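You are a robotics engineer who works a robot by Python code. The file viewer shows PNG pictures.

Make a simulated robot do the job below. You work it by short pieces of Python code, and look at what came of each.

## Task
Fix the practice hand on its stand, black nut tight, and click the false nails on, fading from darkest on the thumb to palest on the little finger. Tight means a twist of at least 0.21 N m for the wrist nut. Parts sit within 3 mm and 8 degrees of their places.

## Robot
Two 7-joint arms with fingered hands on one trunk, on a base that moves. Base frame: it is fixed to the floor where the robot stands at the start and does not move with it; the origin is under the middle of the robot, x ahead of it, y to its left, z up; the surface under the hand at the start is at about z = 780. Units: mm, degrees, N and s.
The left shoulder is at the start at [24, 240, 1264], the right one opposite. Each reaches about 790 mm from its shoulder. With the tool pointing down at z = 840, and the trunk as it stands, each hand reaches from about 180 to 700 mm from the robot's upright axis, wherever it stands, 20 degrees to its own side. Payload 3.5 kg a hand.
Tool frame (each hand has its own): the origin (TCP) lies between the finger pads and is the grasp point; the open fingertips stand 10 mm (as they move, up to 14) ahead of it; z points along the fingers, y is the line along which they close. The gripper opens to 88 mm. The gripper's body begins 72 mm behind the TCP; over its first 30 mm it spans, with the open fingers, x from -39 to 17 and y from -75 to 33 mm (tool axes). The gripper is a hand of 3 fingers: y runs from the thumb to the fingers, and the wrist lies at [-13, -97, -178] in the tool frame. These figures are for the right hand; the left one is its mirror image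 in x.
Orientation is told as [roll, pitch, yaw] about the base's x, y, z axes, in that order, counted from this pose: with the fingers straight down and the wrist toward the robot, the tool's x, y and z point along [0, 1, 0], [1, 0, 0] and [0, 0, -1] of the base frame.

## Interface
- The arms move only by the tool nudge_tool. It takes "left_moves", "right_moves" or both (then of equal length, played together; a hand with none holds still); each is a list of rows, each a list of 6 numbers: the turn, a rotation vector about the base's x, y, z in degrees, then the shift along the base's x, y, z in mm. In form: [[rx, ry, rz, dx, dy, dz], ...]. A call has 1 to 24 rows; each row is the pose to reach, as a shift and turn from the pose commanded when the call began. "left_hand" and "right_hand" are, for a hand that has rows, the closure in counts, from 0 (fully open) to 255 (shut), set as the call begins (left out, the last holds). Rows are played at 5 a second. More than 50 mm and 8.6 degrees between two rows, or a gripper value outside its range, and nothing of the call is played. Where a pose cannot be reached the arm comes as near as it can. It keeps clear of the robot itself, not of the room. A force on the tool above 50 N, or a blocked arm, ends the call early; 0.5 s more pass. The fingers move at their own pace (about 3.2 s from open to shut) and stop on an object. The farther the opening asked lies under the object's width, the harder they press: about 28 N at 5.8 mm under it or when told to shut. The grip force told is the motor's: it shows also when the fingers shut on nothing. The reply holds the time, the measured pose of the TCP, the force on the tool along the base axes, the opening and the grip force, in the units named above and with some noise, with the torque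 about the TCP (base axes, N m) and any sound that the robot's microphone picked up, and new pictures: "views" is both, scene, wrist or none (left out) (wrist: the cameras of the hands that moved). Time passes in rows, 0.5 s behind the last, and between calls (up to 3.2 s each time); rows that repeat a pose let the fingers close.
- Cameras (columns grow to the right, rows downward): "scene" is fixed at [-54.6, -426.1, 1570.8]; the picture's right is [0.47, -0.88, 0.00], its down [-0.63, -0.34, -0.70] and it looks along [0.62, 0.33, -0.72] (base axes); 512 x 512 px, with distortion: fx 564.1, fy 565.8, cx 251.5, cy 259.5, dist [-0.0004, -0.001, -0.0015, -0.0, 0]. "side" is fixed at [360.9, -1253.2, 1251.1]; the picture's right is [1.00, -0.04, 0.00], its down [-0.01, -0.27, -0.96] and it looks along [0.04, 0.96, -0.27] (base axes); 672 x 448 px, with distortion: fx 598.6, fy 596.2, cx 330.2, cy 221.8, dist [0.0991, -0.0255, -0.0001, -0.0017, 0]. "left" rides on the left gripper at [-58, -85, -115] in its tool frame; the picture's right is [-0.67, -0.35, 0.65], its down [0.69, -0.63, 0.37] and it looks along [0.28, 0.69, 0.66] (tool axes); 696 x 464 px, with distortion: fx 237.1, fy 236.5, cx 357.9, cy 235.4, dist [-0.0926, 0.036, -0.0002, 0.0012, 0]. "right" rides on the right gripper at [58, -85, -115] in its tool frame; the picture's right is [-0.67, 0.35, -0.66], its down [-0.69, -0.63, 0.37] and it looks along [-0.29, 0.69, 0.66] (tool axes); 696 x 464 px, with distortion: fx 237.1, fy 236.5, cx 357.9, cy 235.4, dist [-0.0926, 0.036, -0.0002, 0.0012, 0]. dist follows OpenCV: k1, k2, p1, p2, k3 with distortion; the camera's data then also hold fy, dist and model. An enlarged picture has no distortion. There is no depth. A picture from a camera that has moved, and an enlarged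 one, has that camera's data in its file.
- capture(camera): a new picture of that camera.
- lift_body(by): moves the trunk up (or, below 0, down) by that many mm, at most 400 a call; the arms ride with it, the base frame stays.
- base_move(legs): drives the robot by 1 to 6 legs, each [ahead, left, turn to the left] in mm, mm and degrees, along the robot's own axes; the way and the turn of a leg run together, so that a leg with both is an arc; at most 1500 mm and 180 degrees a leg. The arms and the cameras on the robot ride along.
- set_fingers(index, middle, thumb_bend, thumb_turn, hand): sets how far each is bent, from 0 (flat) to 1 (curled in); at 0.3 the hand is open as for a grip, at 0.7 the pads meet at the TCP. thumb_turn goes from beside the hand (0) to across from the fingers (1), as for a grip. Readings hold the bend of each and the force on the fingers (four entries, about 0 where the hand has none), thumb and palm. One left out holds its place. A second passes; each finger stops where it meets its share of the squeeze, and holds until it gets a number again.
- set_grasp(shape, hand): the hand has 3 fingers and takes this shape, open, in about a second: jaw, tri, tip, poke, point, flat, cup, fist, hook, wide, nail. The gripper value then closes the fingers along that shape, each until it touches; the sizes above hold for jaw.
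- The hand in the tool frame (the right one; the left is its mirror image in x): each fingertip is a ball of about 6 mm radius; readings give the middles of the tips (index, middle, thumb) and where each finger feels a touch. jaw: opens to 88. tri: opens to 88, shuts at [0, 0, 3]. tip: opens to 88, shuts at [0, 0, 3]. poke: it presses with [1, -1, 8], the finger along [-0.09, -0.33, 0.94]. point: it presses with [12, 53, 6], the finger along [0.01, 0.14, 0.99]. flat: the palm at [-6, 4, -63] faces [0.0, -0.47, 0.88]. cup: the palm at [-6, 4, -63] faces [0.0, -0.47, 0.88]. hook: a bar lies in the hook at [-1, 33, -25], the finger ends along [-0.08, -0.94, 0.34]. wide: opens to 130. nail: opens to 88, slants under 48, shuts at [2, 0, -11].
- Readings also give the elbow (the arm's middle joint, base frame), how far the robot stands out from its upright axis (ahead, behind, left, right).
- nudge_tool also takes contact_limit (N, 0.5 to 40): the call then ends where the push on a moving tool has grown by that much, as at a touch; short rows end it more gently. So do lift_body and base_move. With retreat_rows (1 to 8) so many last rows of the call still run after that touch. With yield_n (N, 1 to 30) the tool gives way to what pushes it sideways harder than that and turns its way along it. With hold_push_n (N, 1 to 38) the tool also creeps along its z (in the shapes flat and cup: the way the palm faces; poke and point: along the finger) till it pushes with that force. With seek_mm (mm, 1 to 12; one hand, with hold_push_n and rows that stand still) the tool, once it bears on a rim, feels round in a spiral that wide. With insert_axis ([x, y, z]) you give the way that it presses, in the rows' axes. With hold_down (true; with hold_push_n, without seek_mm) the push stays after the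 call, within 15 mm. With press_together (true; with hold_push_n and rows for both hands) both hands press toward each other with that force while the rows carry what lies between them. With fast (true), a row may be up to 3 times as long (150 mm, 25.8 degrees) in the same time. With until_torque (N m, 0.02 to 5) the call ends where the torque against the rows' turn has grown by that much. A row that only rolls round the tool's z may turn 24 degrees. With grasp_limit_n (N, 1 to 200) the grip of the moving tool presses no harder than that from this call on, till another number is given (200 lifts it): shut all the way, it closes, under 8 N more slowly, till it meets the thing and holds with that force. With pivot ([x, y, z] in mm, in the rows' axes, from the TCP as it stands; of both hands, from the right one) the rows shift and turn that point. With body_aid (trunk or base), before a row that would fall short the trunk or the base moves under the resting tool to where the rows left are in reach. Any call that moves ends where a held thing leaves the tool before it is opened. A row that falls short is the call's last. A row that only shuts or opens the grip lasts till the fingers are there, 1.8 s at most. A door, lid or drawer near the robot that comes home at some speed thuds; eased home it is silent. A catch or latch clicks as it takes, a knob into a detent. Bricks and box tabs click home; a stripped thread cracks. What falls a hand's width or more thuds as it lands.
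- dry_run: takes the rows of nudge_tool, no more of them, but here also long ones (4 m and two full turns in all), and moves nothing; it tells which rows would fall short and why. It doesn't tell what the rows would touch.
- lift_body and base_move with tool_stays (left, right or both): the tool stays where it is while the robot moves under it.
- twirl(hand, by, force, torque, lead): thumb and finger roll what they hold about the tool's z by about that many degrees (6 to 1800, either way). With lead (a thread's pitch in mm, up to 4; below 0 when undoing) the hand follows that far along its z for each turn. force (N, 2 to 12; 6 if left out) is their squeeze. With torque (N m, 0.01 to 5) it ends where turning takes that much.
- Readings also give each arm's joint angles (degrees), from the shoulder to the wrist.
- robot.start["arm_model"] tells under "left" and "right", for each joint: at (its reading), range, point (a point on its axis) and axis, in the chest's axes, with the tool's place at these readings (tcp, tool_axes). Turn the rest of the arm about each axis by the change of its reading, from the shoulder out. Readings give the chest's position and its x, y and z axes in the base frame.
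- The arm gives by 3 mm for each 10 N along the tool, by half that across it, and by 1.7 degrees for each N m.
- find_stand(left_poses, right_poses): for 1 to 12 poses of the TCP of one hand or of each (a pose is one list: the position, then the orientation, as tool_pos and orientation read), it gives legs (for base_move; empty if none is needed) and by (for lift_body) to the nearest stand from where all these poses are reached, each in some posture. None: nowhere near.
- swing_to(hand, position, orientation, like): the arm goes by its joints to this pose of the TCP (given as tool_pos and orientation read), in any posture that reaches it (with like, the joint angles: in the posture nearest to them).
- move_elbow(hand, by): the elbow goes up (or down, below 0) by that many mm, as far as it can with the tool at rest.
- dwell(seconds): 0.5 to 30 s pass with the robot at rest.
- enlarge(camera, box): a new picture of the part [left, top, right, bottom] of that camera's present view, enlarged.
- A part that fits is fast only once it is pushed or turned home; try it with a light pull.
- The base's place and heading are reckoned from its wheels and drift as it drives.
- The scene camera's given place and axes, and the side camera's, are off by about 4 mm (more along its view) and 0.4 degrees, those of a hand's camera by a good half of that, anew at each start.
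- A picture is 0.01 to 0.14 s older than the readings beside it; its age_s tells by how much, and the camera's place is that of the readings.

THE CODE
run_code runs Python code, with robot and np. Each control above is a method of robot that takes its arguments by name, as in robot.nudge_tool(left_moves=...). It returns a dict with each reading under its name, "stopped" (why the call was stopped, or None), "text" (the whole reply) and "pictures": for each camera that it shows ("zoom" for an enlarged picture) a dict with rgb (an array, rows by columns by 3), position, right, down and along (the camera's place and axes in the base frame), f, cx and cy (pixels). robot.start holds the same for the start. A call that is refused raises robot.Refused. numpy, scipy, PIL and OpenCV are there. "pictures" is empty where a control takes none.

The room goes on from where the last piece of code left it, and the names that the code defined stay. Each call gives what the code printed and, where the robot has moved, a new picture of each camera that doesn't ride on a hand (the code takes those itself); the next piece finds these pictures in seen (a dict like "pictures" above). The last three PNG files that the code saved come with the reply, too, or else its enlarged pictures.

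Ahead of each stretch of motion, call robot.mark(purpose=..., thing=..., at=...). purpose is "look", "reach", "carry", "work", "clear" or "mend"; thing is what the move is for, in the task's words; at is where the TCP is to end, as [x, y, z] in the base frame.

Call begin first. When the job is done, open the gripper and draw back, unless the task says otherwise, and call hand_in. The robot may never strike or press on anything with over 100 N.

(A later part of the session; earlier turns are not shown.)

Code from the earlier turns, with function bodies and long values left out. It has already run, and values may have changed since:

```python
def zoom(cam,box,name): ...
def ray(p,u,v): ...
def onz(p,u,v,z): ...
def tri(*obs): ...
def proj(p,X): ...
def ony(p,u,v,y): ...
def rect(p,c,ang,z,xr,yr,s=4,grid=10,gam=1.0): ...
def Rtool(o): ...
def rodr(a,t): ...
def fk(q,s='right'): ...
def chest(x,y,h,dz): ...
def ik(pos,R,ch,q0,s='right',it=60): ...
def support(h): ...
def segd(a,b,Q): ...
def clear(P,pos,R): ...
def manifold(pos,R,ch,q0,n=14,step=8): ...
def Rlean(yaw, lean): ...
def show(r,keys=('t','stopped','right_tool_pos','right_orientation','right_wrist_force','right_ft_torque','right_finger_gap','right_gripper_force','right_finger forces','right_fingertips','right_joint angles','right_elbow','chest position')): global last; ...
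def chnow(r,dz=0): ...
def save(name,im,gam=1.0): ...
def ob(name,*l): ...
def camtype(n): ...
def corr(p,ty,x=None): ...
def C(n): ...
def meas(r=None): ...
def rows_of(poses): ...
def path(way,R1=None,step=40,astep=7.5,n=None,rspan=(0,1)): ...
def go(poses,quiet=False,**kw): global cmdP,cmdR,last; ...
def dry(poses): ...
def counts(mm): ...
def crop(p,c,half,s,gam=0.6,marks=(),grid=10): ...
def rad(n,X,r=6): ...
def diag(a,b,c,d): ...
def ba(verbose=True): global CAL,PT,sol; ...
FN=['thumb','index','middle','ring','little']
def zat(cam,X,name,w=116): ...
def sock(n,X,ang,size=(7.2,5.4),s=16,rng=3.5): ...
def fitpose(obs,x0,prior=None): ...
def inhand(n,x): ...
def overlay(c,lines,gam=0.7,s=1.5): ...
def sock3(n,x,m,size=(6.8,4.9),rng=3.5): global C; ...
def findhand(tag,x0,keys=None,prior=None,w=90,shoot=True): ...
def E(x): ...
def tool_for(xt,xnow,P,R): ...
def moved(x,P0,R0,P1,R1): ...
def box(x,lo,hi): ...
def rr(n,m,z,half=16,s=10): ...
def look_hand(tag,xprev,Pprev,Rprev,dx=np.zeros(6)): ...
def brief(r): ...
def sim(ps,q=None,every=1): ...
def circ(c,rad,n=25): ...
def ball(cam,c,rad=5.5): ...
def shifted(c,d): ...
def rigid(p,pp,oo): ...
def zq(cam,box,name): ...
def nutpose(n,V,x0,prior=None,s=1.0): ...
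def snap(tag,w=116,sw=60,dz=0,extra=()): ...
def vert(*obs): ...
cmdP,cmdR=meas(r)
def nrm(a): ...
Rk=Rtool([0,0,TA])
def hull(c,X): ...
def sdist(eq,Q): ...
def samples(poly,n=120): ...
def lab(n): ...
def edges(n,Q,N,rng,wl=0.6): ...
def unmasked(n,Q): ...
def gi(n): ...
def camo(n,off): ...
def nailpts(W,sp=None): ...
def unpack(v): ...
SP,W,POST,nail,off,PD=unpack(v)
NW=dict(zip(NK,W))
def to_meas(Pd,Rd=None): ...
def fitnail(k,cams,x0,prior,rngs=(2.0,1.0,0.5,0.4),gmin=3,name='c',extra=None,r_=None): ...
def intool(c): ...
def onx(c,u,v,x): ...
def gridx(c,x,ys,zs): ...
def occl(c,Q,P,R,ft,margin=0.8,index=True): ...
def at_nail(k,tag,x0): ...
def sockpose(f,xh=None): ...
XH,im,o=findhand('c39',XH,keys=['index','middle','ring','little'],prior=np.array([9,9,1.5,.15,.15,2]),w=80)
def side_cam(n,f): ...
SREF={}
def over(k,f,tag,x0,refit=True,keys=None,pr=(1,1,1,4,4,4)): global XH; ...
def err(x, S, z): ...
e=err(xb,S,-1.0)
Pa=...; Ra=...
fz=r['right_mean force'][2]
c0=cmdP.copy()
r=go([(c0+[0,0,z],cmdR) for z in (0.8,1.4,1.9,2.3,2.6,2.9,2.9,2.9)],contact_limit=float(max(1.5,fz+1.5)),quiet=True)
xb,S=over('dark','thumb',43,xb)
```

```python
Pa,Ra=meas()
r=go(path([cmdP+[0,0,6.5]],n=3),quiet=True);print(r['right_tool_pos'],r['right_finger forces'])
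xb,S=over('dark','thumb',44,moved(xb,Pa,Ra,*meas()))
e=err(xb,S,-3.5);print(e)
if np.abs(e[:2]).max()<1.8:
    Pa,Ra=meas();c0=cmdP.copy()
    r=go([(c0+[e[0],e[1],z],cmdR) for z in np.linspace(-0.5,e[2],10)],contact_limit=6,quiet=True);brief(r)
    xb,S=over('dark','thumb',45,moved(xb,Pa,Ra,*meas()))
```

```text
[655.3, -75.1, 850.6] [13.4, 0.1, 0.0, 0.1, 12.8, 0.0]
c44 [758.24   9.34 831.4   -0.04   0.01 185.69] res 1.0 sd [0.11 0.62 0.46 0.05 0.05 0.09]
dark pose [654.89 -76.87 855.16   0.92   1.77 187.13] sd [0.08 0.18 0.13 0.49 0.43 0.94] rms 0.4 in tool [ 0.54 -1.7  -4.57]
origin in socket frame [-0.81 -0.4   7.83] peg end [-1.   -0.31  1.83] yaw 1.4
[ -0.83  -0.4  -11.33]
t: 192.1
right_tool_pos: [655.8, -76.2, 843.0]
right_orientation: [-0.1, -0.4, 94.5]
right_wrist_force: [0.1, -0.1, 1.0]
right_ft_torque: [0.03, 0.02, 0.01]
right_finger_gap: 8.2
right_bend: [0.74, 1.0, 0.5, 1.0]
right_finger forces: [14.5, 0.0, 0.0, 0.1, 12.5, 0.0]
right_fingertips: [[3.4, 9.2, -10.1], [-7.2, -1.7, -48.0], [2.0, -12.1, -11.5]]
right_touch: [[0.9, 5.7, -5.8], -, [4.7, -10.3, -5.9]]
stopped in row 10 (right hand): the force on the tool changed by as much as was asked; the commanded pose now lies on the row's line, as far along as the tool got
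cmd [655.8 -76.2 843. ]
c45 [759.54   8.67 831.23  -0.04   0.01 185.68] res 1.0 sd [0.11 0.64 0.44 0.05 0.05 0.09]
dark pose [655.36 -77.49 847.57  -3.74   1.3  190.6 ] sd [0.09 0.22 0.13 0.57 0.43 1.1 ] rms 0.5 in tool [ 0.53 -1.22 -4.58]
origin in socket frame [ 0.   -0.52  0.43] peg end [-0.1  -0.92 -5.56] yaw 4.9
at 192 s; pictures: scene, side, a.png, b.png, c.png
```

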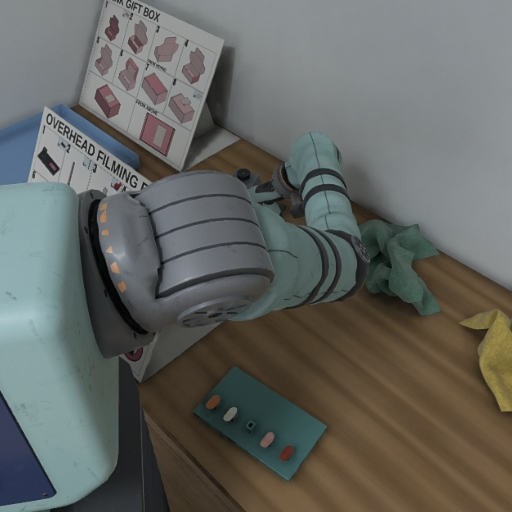

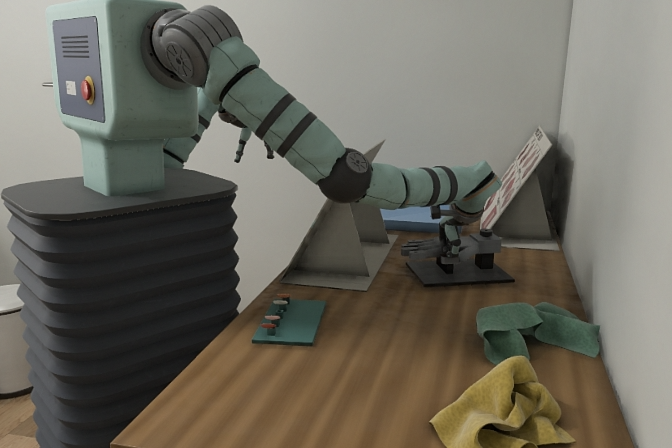

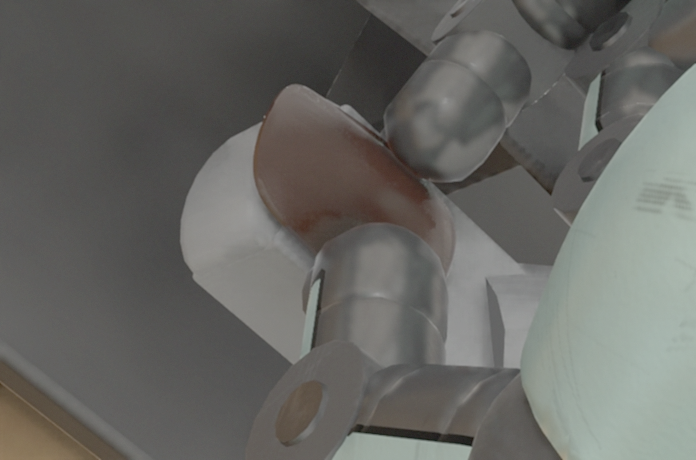

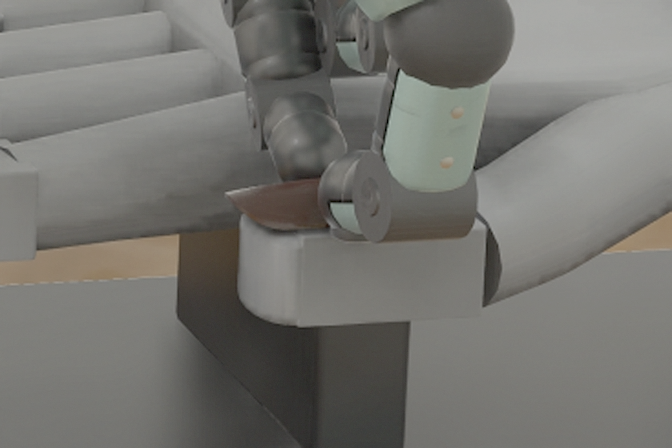

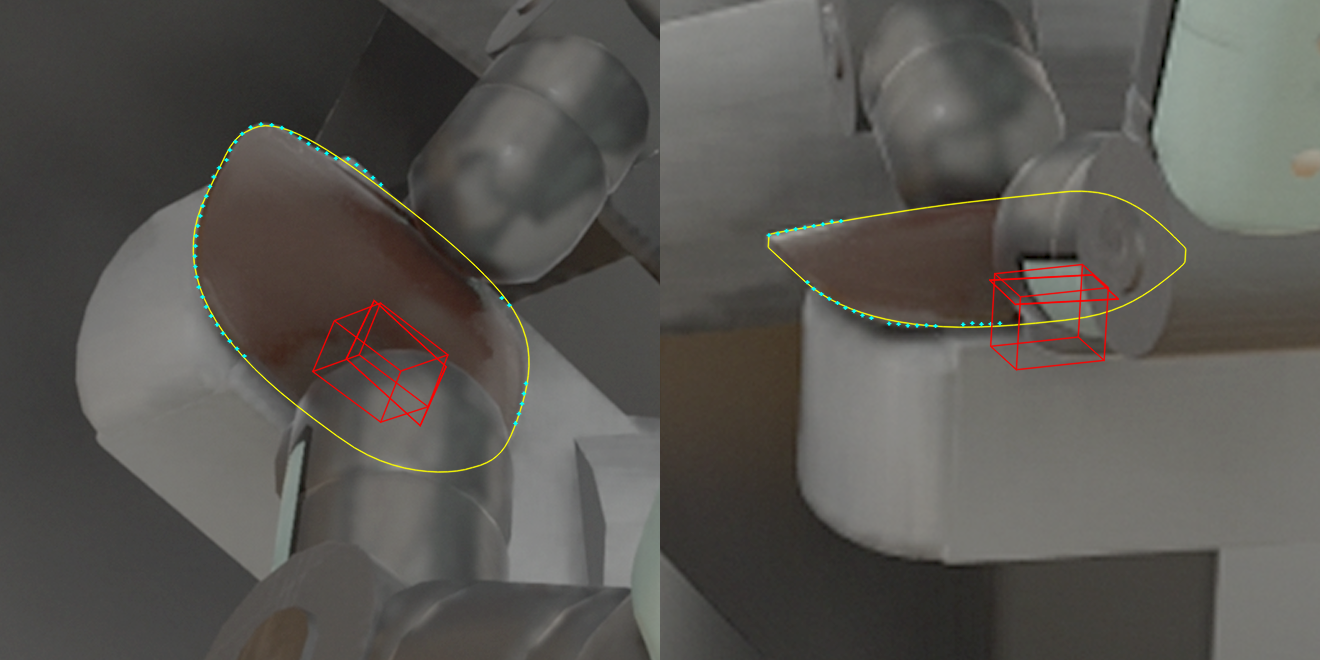

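```python
r=go([(cmdP,cmdR)]*5,hold_push_n=5,quiet=True);brief(r)
xb,S=over('dark','thumb',46,xb)
```

```text
t: 193.3
right_tool_pos: [655.7, -76.2, 842.7]
right_orientation: [0.0, -0.4, 94.5]
right_wrist_force: [2.5, 1.4, 4.0]
right_mean force: [2.46, 1.1, 3.95]
right_ft_torque: [-0.02, 0.1, 0.02]
right_finger_gap: 8.7
right_bend: [0.74, 1.0, 0.5, 1.0]
right_finger forces: [24.0, 0.0, 0.0, 0.0, 9.6, 0.0]
right_fingertips: [[3.4, 9.2, -10.1], [-7.2, -1.7, -48.0], [1.1, -12.9, -11.5]]
right_touch: [[2.4, 4.8, -6.9], -, [3.0, -9.9, -6.1]]
heard: snap
cmd [655.7 -76.2 842.7]
c46 [759.56   8.87 831.16  -0.05   0.01 185.69] res 0.9 sd [0.11 0.64 0.44 0.05 0.05 0.09]
dark pose [655.25 -77.29 847.55  -3.85   0.53 191.91] sd [0.1  0.28 0.13 0.63 0.44 1.41] rms 0.52 in tool [ 0.53 -1.01 -4.86]
origin in socket frame [ 0.14 -0.55  0.48] peg end [ 0.13 -0.95 -5.51] yaw 6.2
at 193 s; pictures: scene, side, a.png, b.png, c.png
```

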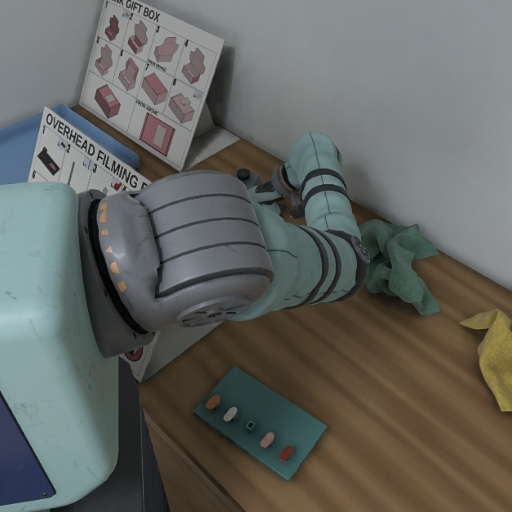

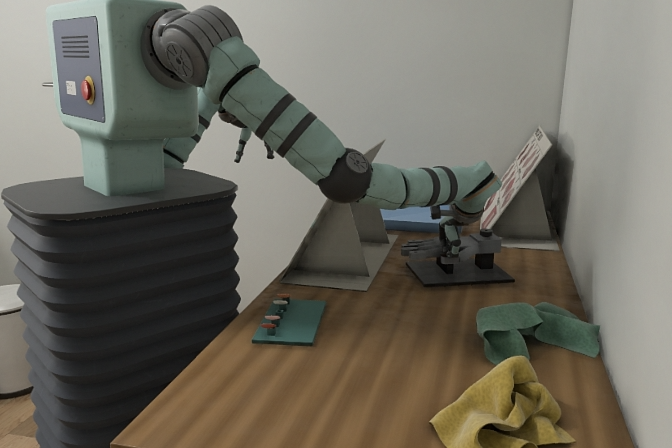

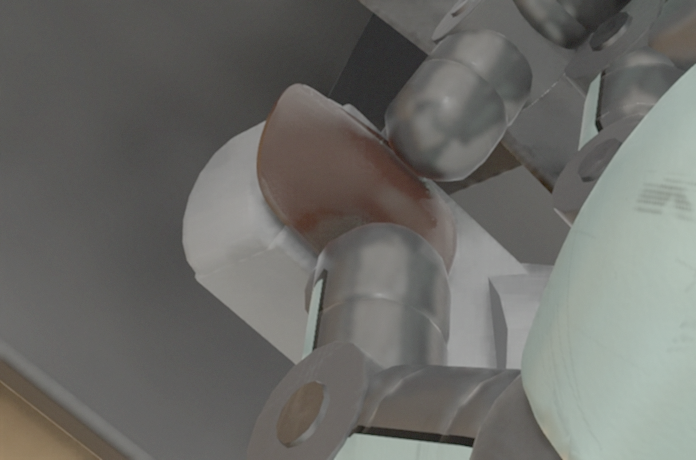

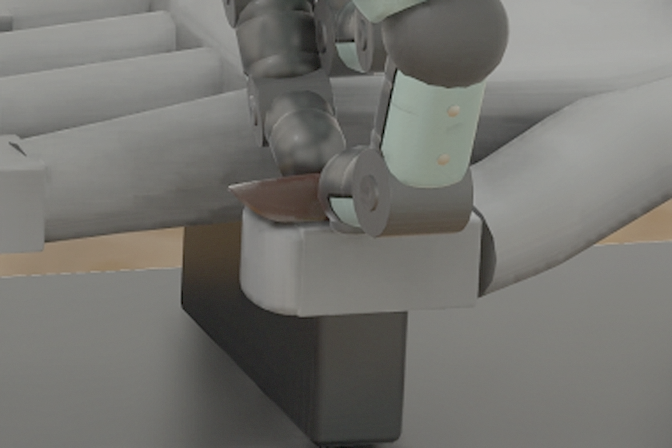

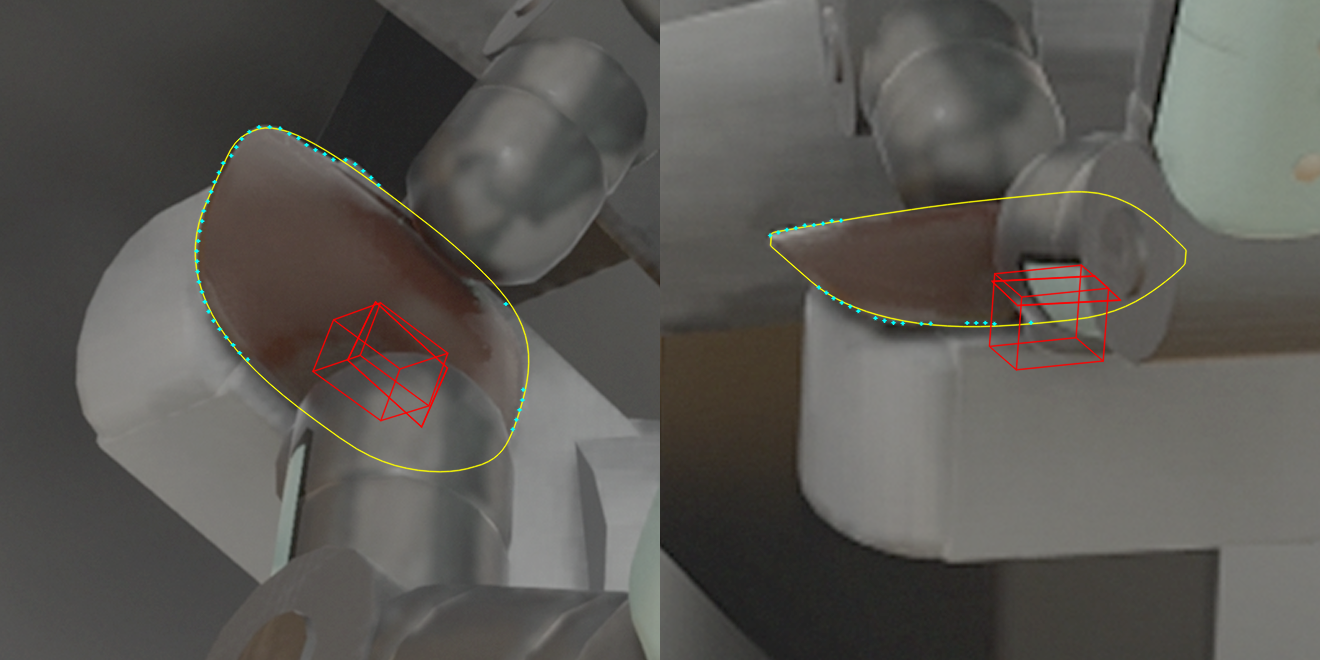

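```python
r=go([(cmdP,cmdR)],right_hand=counts(20),quiet=True);brief(r)
xb,S=over('dark','thumb',47,np.r_[xb[:3],0,0,S[5]+2],pr=(.5,.5,1,4,4,4))
```

```text
t: 195.0
right_tool_pos: [655.4, -76.5, 842.8]
right_orientation: [-0.1, -0.4, 94.5]
right_wrist_force: [0.4, -1.5, 0.3]
right_mean force: [0.18, -0.23, 0.1]
right_ft_torque: [-0.01, 0.01, 0.0]
right_finger_gap: 19.4
right_bend: [0.71, 0.95, 0.5, 1.0]
right_finger forces: [1.1, 0.0, 0.0, 0.1, 0.1, 0.1]
right_fingertips: [[2.0, 14.7, -9.9], [-6.8, -3.3, -43.7], [1.2, -17.7, -12.1]]
right_touch: [[-3.5, 34.1, -12.6], -, -]
heard: pop
cmd [655.7 -76.2 842.7]
c47 [759.58   8.88 831.16  -0.05   0.01 185.69] res 0.5 sd [0.11 0.65 0.45 0.05 0.05 0.09]
dark pose [655.21 -77.84 848.53  -1.    -0.03 189.1 ] sd [0.09 0.16 0.14 0.51 0.46 0.81] rms 0.53 in tool [ 0.29 -1.28 -5.74]
origin in socket frame [0.26 0.01 1.47] peg end [ 0.27 -0.09 -4.53] yaw 3.4
at 195 s; pictures: scene, side, a.png, b.png, c.png
```

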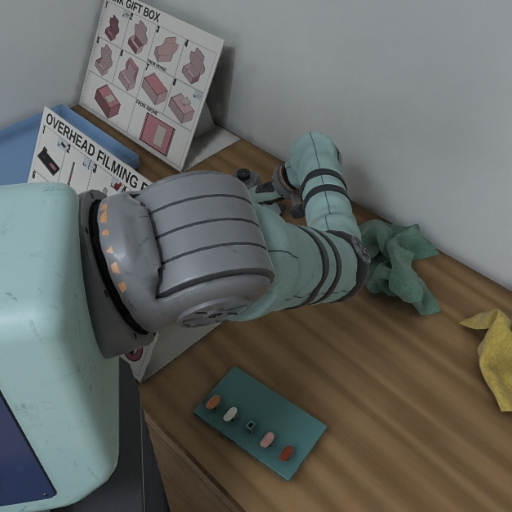

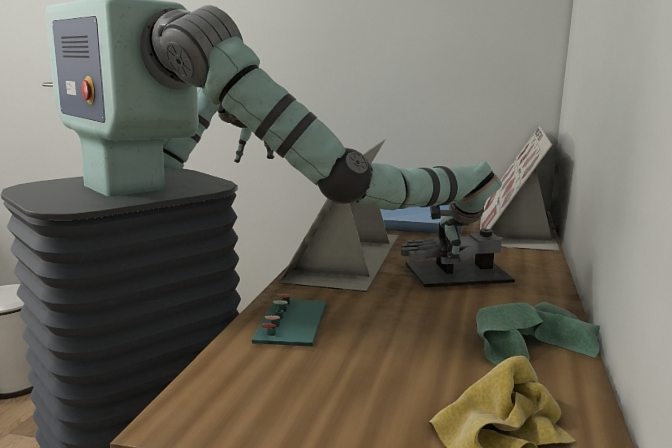

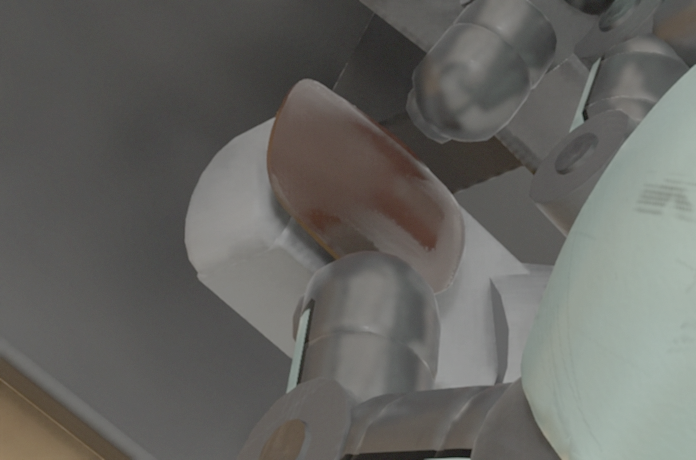

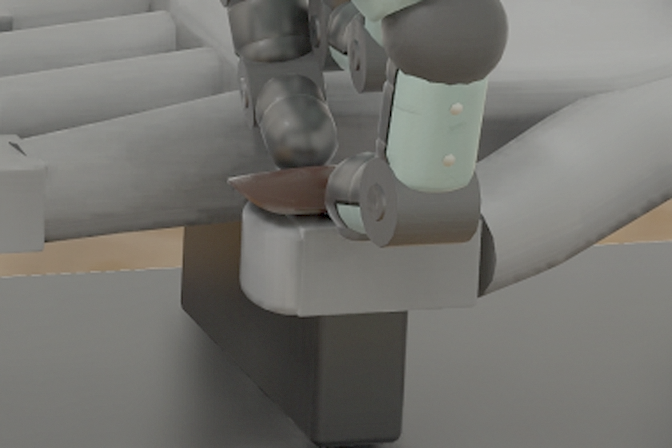

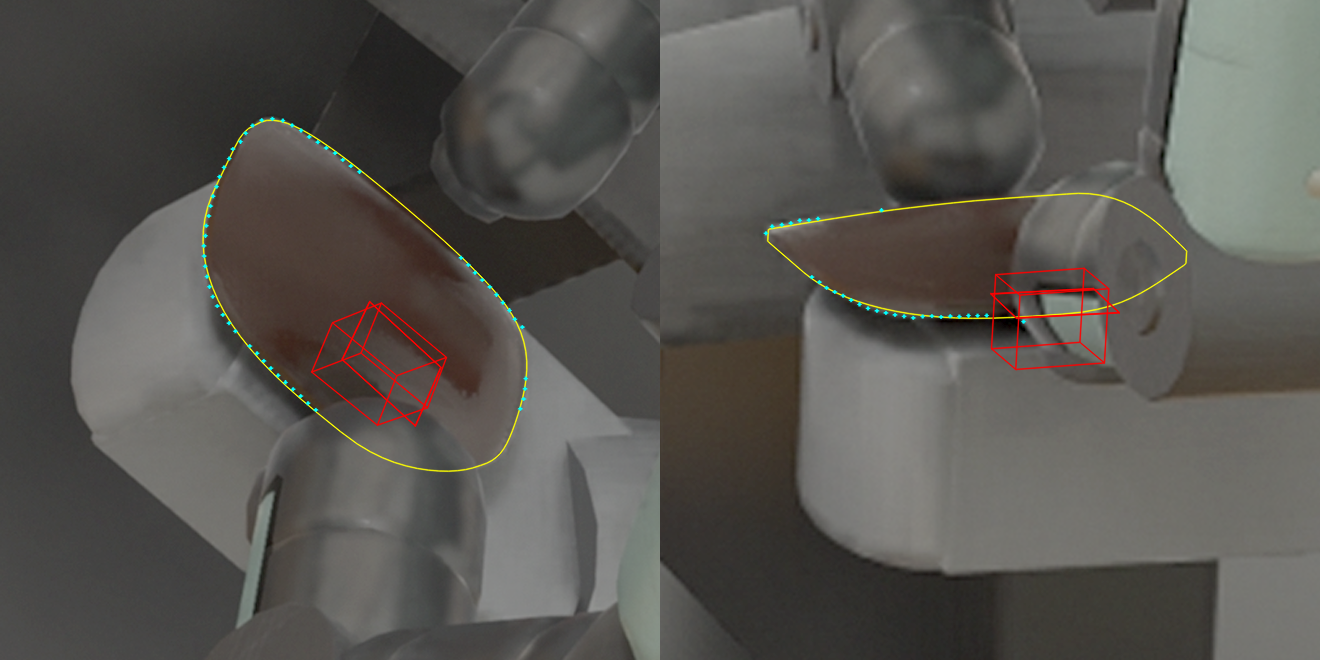

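```python
P,R=meas()
Pd=S[:3]-R@[1.8,1.0,0]+[0,0,9.0]
r=go([(cmdP+[0,0,7],cmdR),(cmdP+(Pd-P),cmdR)],quiet=True);print(r['right_tool_pos'],Pd)
r=go([(cmdP,cmdR)],right_hand=255,quiet=True);brief(r)
xb,S=over('dark','thumb',48,xb,pr=(1,1,1,2,2,2))
P,R=meas();print('tips',(P+np.array(r['right_fingertips'])[[0,2]]@R.T-S[:3])@E(S))
```

```text
[655.7, -78.0, 854.1] [657.34 -78.65 856.06]
t: 197.3
right_tool_pos: [655.7, -78.1, 853.9]
right_orientation: [-0.1, -0.4, 94.5]
right_wrist_force: [0.2, -0.6, 0.1]
right_mean force: [-0.08, -0.11, -0.15]
right_ft_torque: [0.01, -0.02, 0.01]
right_finger_gap: 0.1
right_bend: [0.76, 0.93, 0.55, 1.0]
right_finger forces: [0.0, 0.0, 0.0, 0.0, 0.0, 0.1]
right_fingertips: [[3.5, 3.2, -9.6], [-7.3, -2.6, -38.5], [1.6, -6.2, -10.6]]
cmd [657.64 -78.35 855.96]
c48 [759.08   9.69 831.28  -0.05   0.01 185.67] res 0.7 sd [0.11 0.64 0.47 0.05 0.05 0.09]
dark pose [654.74 -77.08 849.05  -1.77   0.69 189.42] sd [0.08 0.12 0.08 0.39 0.35 0.78] rms 0.44 in tool [0.88 1.06 4.86]
origin in socket frame [0.2  0.1  1.86] peg end [ 0.14 -0.09 -4.14] yaw 3.7
tips [[ 2.81 -1.99 16.33]
 [ 1.1   7.45 17.27]]
at 197 s; pictures: scene, side, a.png, b.png, c.png
```

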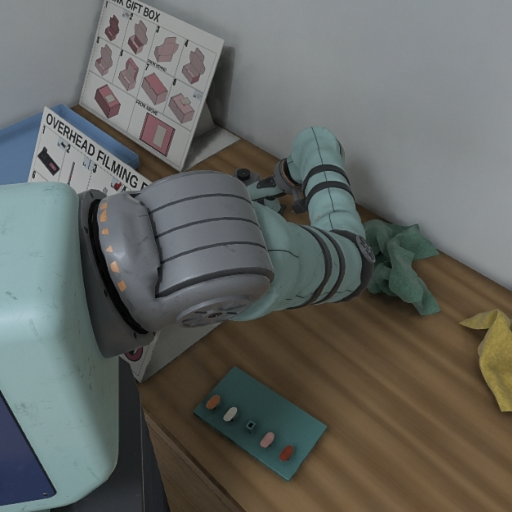

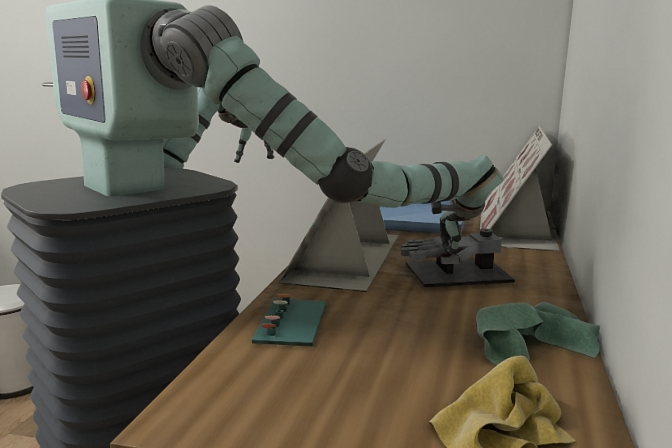

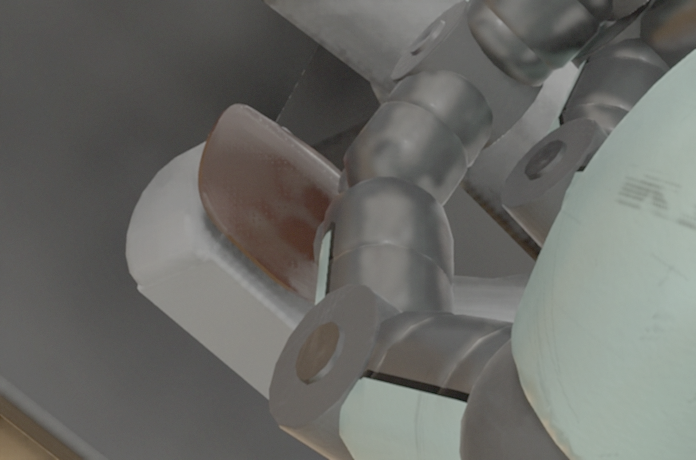

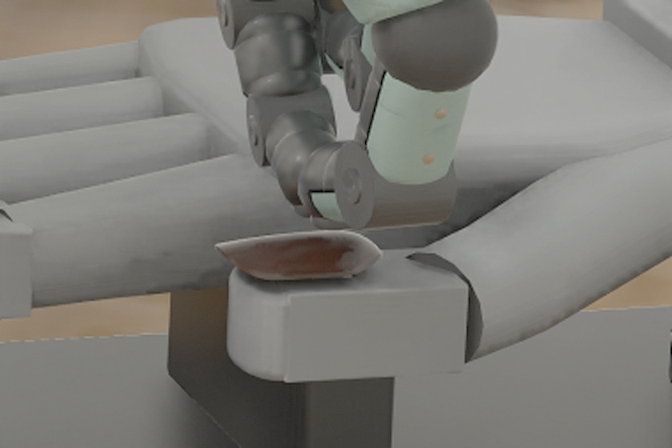

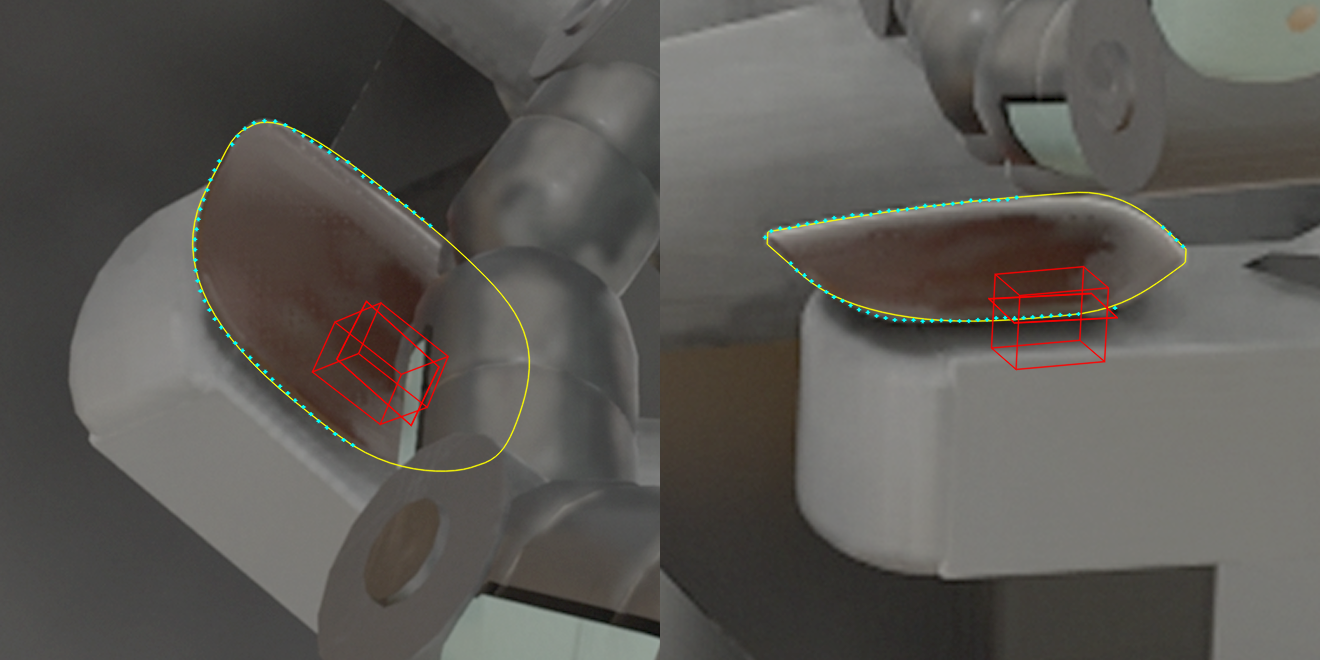

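```python
d=E(S)@[-1.8,-2.0,0]
r=go([(cmdP+d,cmdR)]*7,hold_push_n=7,quiet=True);brief(r)
xb,S=over('dark','thumb',49,xb+[0,0,-1.3,0,0,0],pr=(1,1,1.5,3,3,3))
robot.mark(purpose='clear',thing='darkest false nail',at=[657,-77,862])
r=go(path([cmdP+[0,0,16]],n=2),quiet=True);brief(r)
xb,S=over('dark','thumb',50,xb,pr=(1,1,1.5,3,3,3))
```

```text
t: 199.0
right_tool_pos: [658.0, -76.6, 846.3]
right_orientation: [-0.1, -0.4, 94.5]
right_wrist_force: [1.7, 2.5, 5.0]
right_mean force: [0.76, 1.18, 3.57]
right_ft_torque: [-0.03, 0.06, 0.03]
right_finger_gap: 0.1
right_bend: [0.76, 0.99, 0.53, 1.0]
right_finger forces: [8.6, 0.0, 0.1, 0.0, 0.0, 0.0]
right_fingertips: [[4.5, 2.2, -11.2], [-6.6, -3.2, -47.6], [2.5, -6.1, -11.0]]
right_touch: [[4.8, -1.3, -8.1], -, -]
heard: snap
cmd [658.  -76.6 846.3]
c49 [758.94   8.29 830.97  -0.05   0.02 185.7 ] res 0.8 sd [0.12 0.63 0.45 0.05 0.05 0.09]
dark pose [654.67 -76.98 846.16  -5.13  -2.29 193.96] sd [0.15 0.21 0.13 0.47 0.6  1.28] rms 0.54 in tool [ 3.35 -0.11  0.13]
origin in socket frame [ 0.03 -1.45 -0.7 ] peg end [ 0.34 -1.95 -6.67] yaw 8.3
t: 199.9
right_tool_pos: [656.4, -76.7, 860.6]
right_orientation: [0.1, -0.3, 94.6]
right_wrist_force: [-0.1, -0.1, 0.0]
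right_ft_torque: [-0.02, 0.0, -0.01]
right_finger_gap: 0.1
right_bend: [0.76, 0.99, 0.53, 1.0]
right_finger forces: [0.0, 0.0, 0.1, 0.0, 0.0, 0.0]
right_fingertips: [[4.5, 2.2, -11.2], [-6.9, -2.8, -47.1], [2.5, -6.1, -11.0]]
cmd [658.  -76.6 862.3]
c50 [757.99   9.68 831.66  -0.06   0.01 185.71] res 1.0 sd [0.12 0.62 0.48 0.05 0.05 0.09]
dark pose [654.38 -76.77 847.75  -6.62  -0.75 190.6 ] sd [0.08 0.11 0.06 0.37 0.29 0.72] rms 0.44 in tool [ 2.    0.03 12.85]
origin in socket frame [-0.49 -0.23  0.2 ] peg end [-0.36 -0.92 -5.76] yaw 4.9
at 200 s; pictures: scene, side, a.png, b.png, c.png
```

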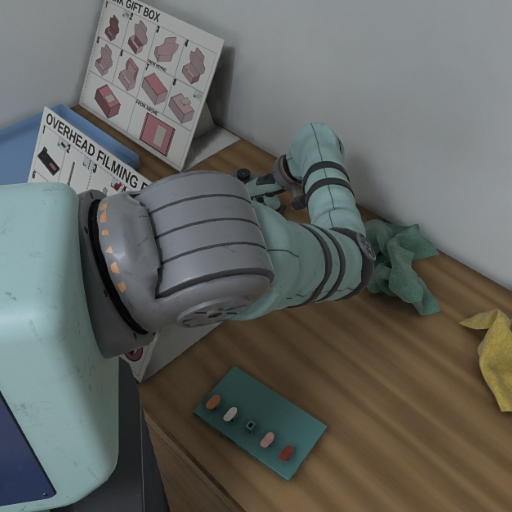

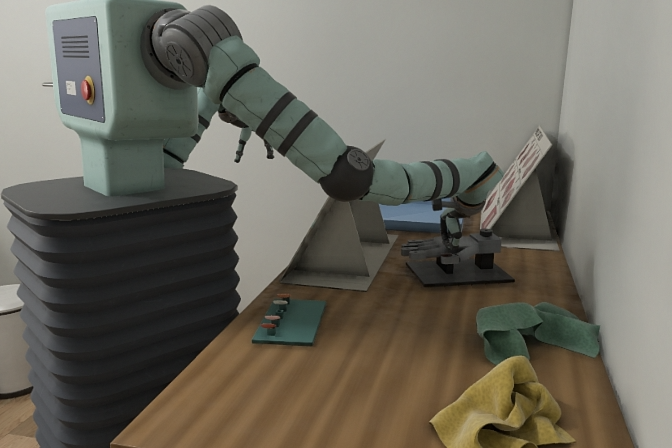

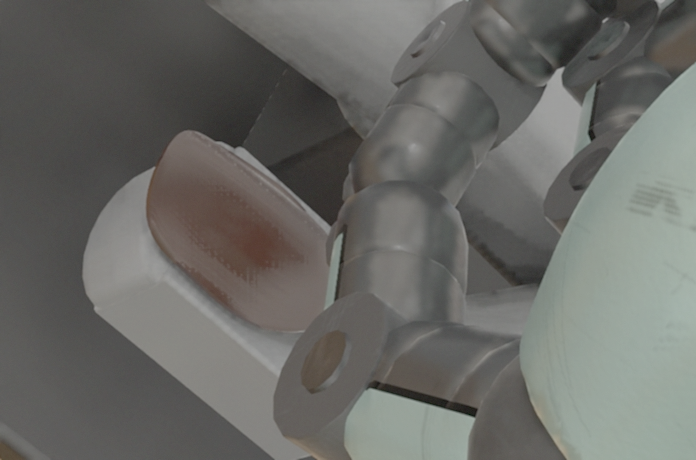

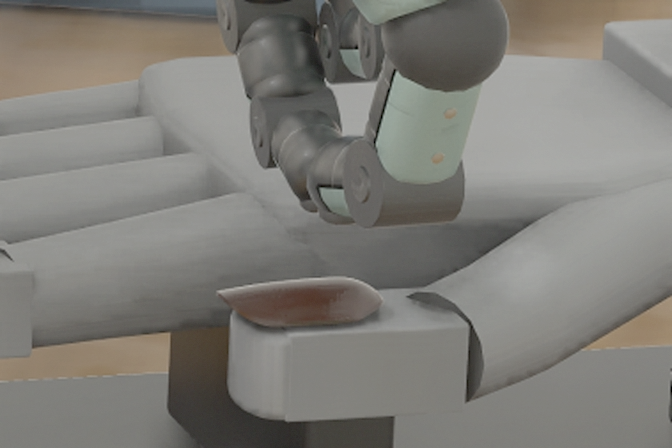

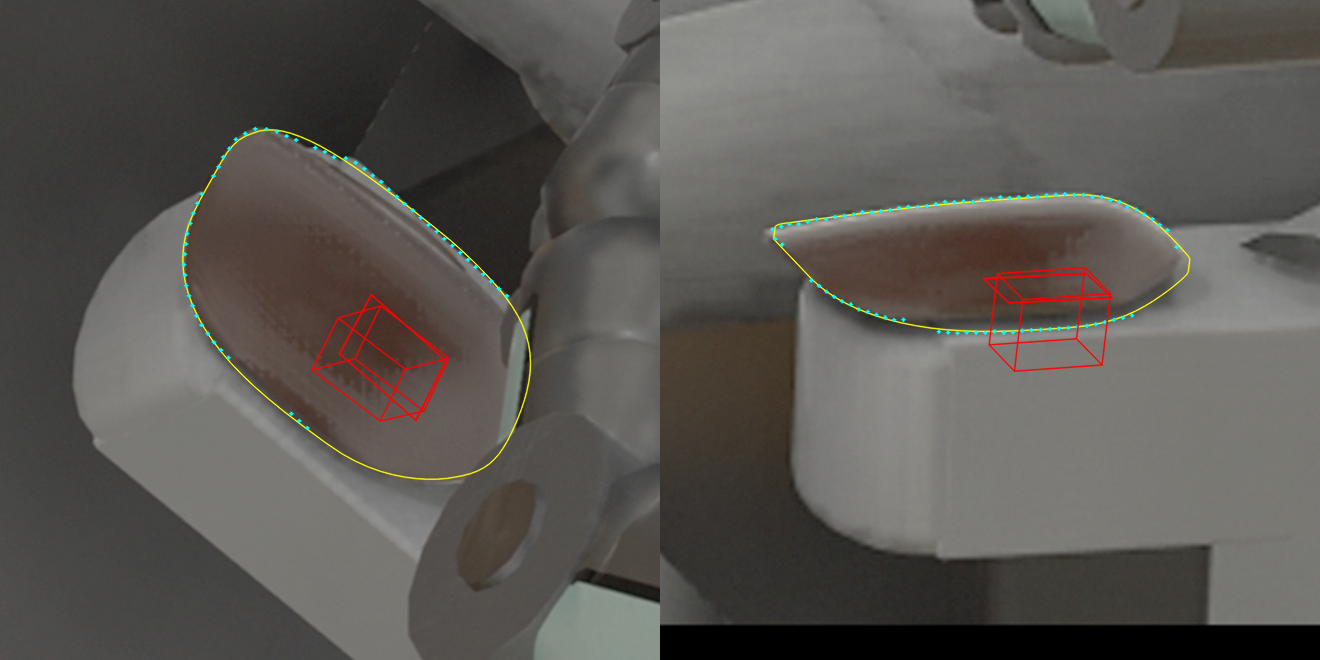

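```python
edges0=edges
WL=[0.35]
def edges(n,Q,N,rng,wl=0.6): return edges0(n,Q,N,rng,WL[0])
cams={'c50_t':C('c50_t'),'d50':side_cam('d50','thumb')}
WL[0]=0.0
xq=fitnail('dark',cams,S,np.array([.5,.5,.5,5,5,5]),rngs=(1.5,0.8,0.5,0.4),gmin=1.5,name='a')
xq2=fitnail('dark',cams,S,np.array([.001]*6),rngs=(1.0,),gmin=1.5,name='b')
save('c',rect(C('c50_t'),S[:3],S[5],S[2]+1.5,(-14,26),(-16,16),s=22,grid=0,gam=.6))
```

```text
dark pose [654.29 -77.32 847.95  -0.39   0.5  189.45] sd [0.08 0.1  0.07 0.42 0.32 0.64] rms 0.51 in tool [ 2.13 -0.52 12.65]
dark pose [653.91 -77.05 847.56  -0.    -0.   185.71] sd [0. 0. 0. 0. 0. 0.] rms 1.59 in tool [ 2.49 -0.22 13.05]
at 200 s; pictures: a.png, b.png, c.png
```

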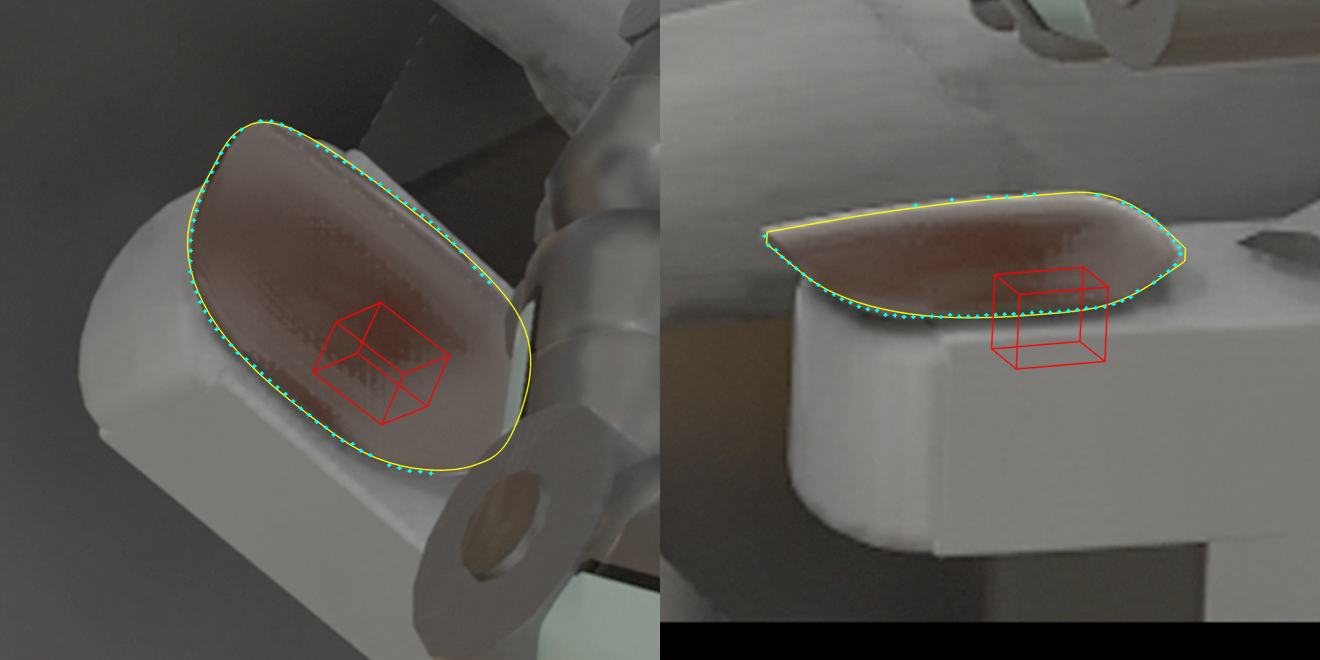

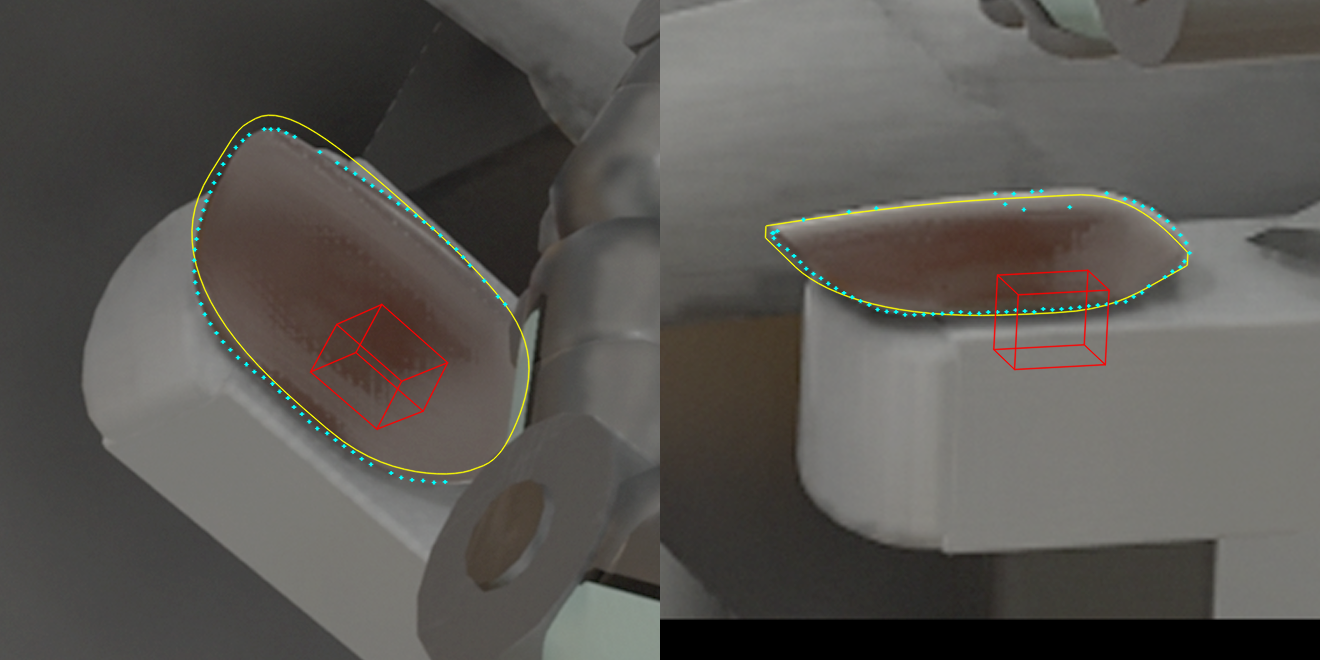

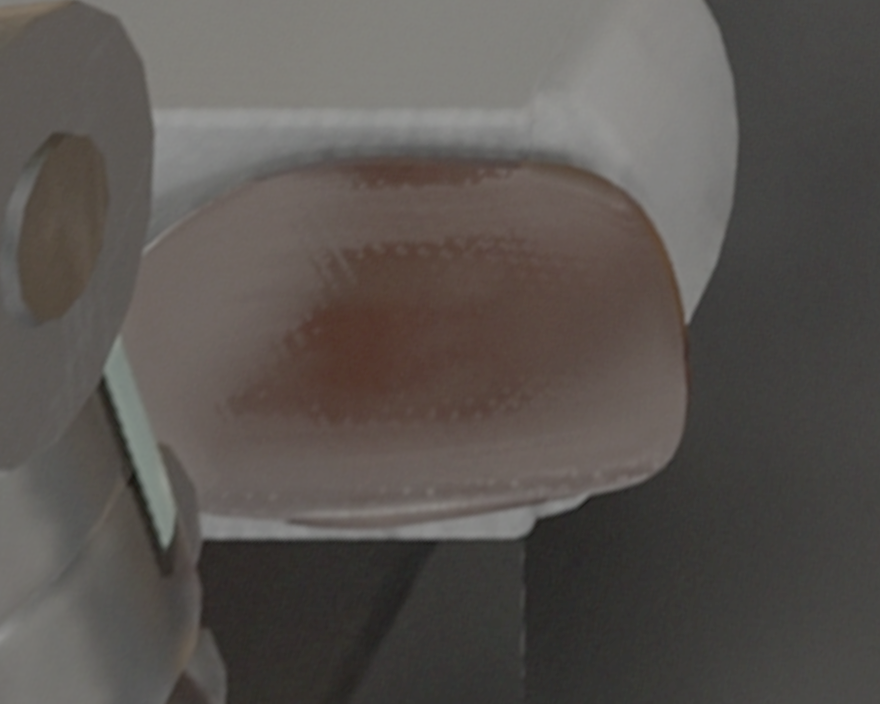

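```python
TAG=[50]
def nt(): TAG[0]+=1;return TAG[0]
NAME={'white':'palest false nail','pink':'pink false nail','orange':'orange false nail','red':'red false nail'}
def to_tray(k):
    Pd=POST[k][:3]+[0.4,-0.3,10]
    robot.mark(purpose='reach',thing=NAME[k],at=[float(Pd[0]),float(Pd[1]),796.5])
    ps=path([cmdP+[-4,-22,16],[545,-235,878],Pd+[25,-3,14],Pd],Rk,n=16);sim(ps,every=0);dry(ps)
    r=go(ps,right_hand=counts(NW[k]+2.5),quiet=True);brief(r)
    WL[0]=0.35
    return at_nail(k,nt(),POST[k])
def down_at(k,xa,g,gz=5.7,n=4):
    d=E(xa)@(np.array([1.2,0,gz])-g)
    r=go(path([cmdP+d],n=n) if n>1 else [(cmdP+d,cmdR)],quiet=True);brief(r)
    return at_nail(k,nt(),np.r_[xa[:2],POST[k][2:]])
xa,g=to_tray('white')
```

```text
min clearance ('fing', 82) max err 0.1
['every row is in reach']
t: 204.2
right_tool_pos: [311.2, -206.0, 806.3]
right_orientation: [0.1, 0.3, 80.4]
right_wrist_force: [0.8, -0.3, 0.5]
right_ft_torque: [0.01, -0.05, 0.01]
right_finger_gap: 15.3
right_bend: [0.72, 0.93, 0.5, 1.0]
right_finger forces: [0.0, 0.1, 0.1, 0.0, 0.0, 0.1]
right_fingertips: [[2.7, 13.1, -10.5], [-7.6, -3.0, -39.9], [2.7, -15.4, -11.1]]
cmd [ 311.58 -205.68  812.01]
white pose [ 312.13 -206.33  802.07   -0.02    0.06  170.46] sd [0.26 0.37 0.52 0.28 0.29 0.46] rms 0.27 in tool [-0.98 -0.15  4.23]
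pinch centre in nail frame [ 2.43  0.56 15.84] tips [[  3.62 -13.33  14.66]
 [  3.65  15.16  15.42]]
at 204 s; pictures: scene, side, a.png, b.png, c.png
```

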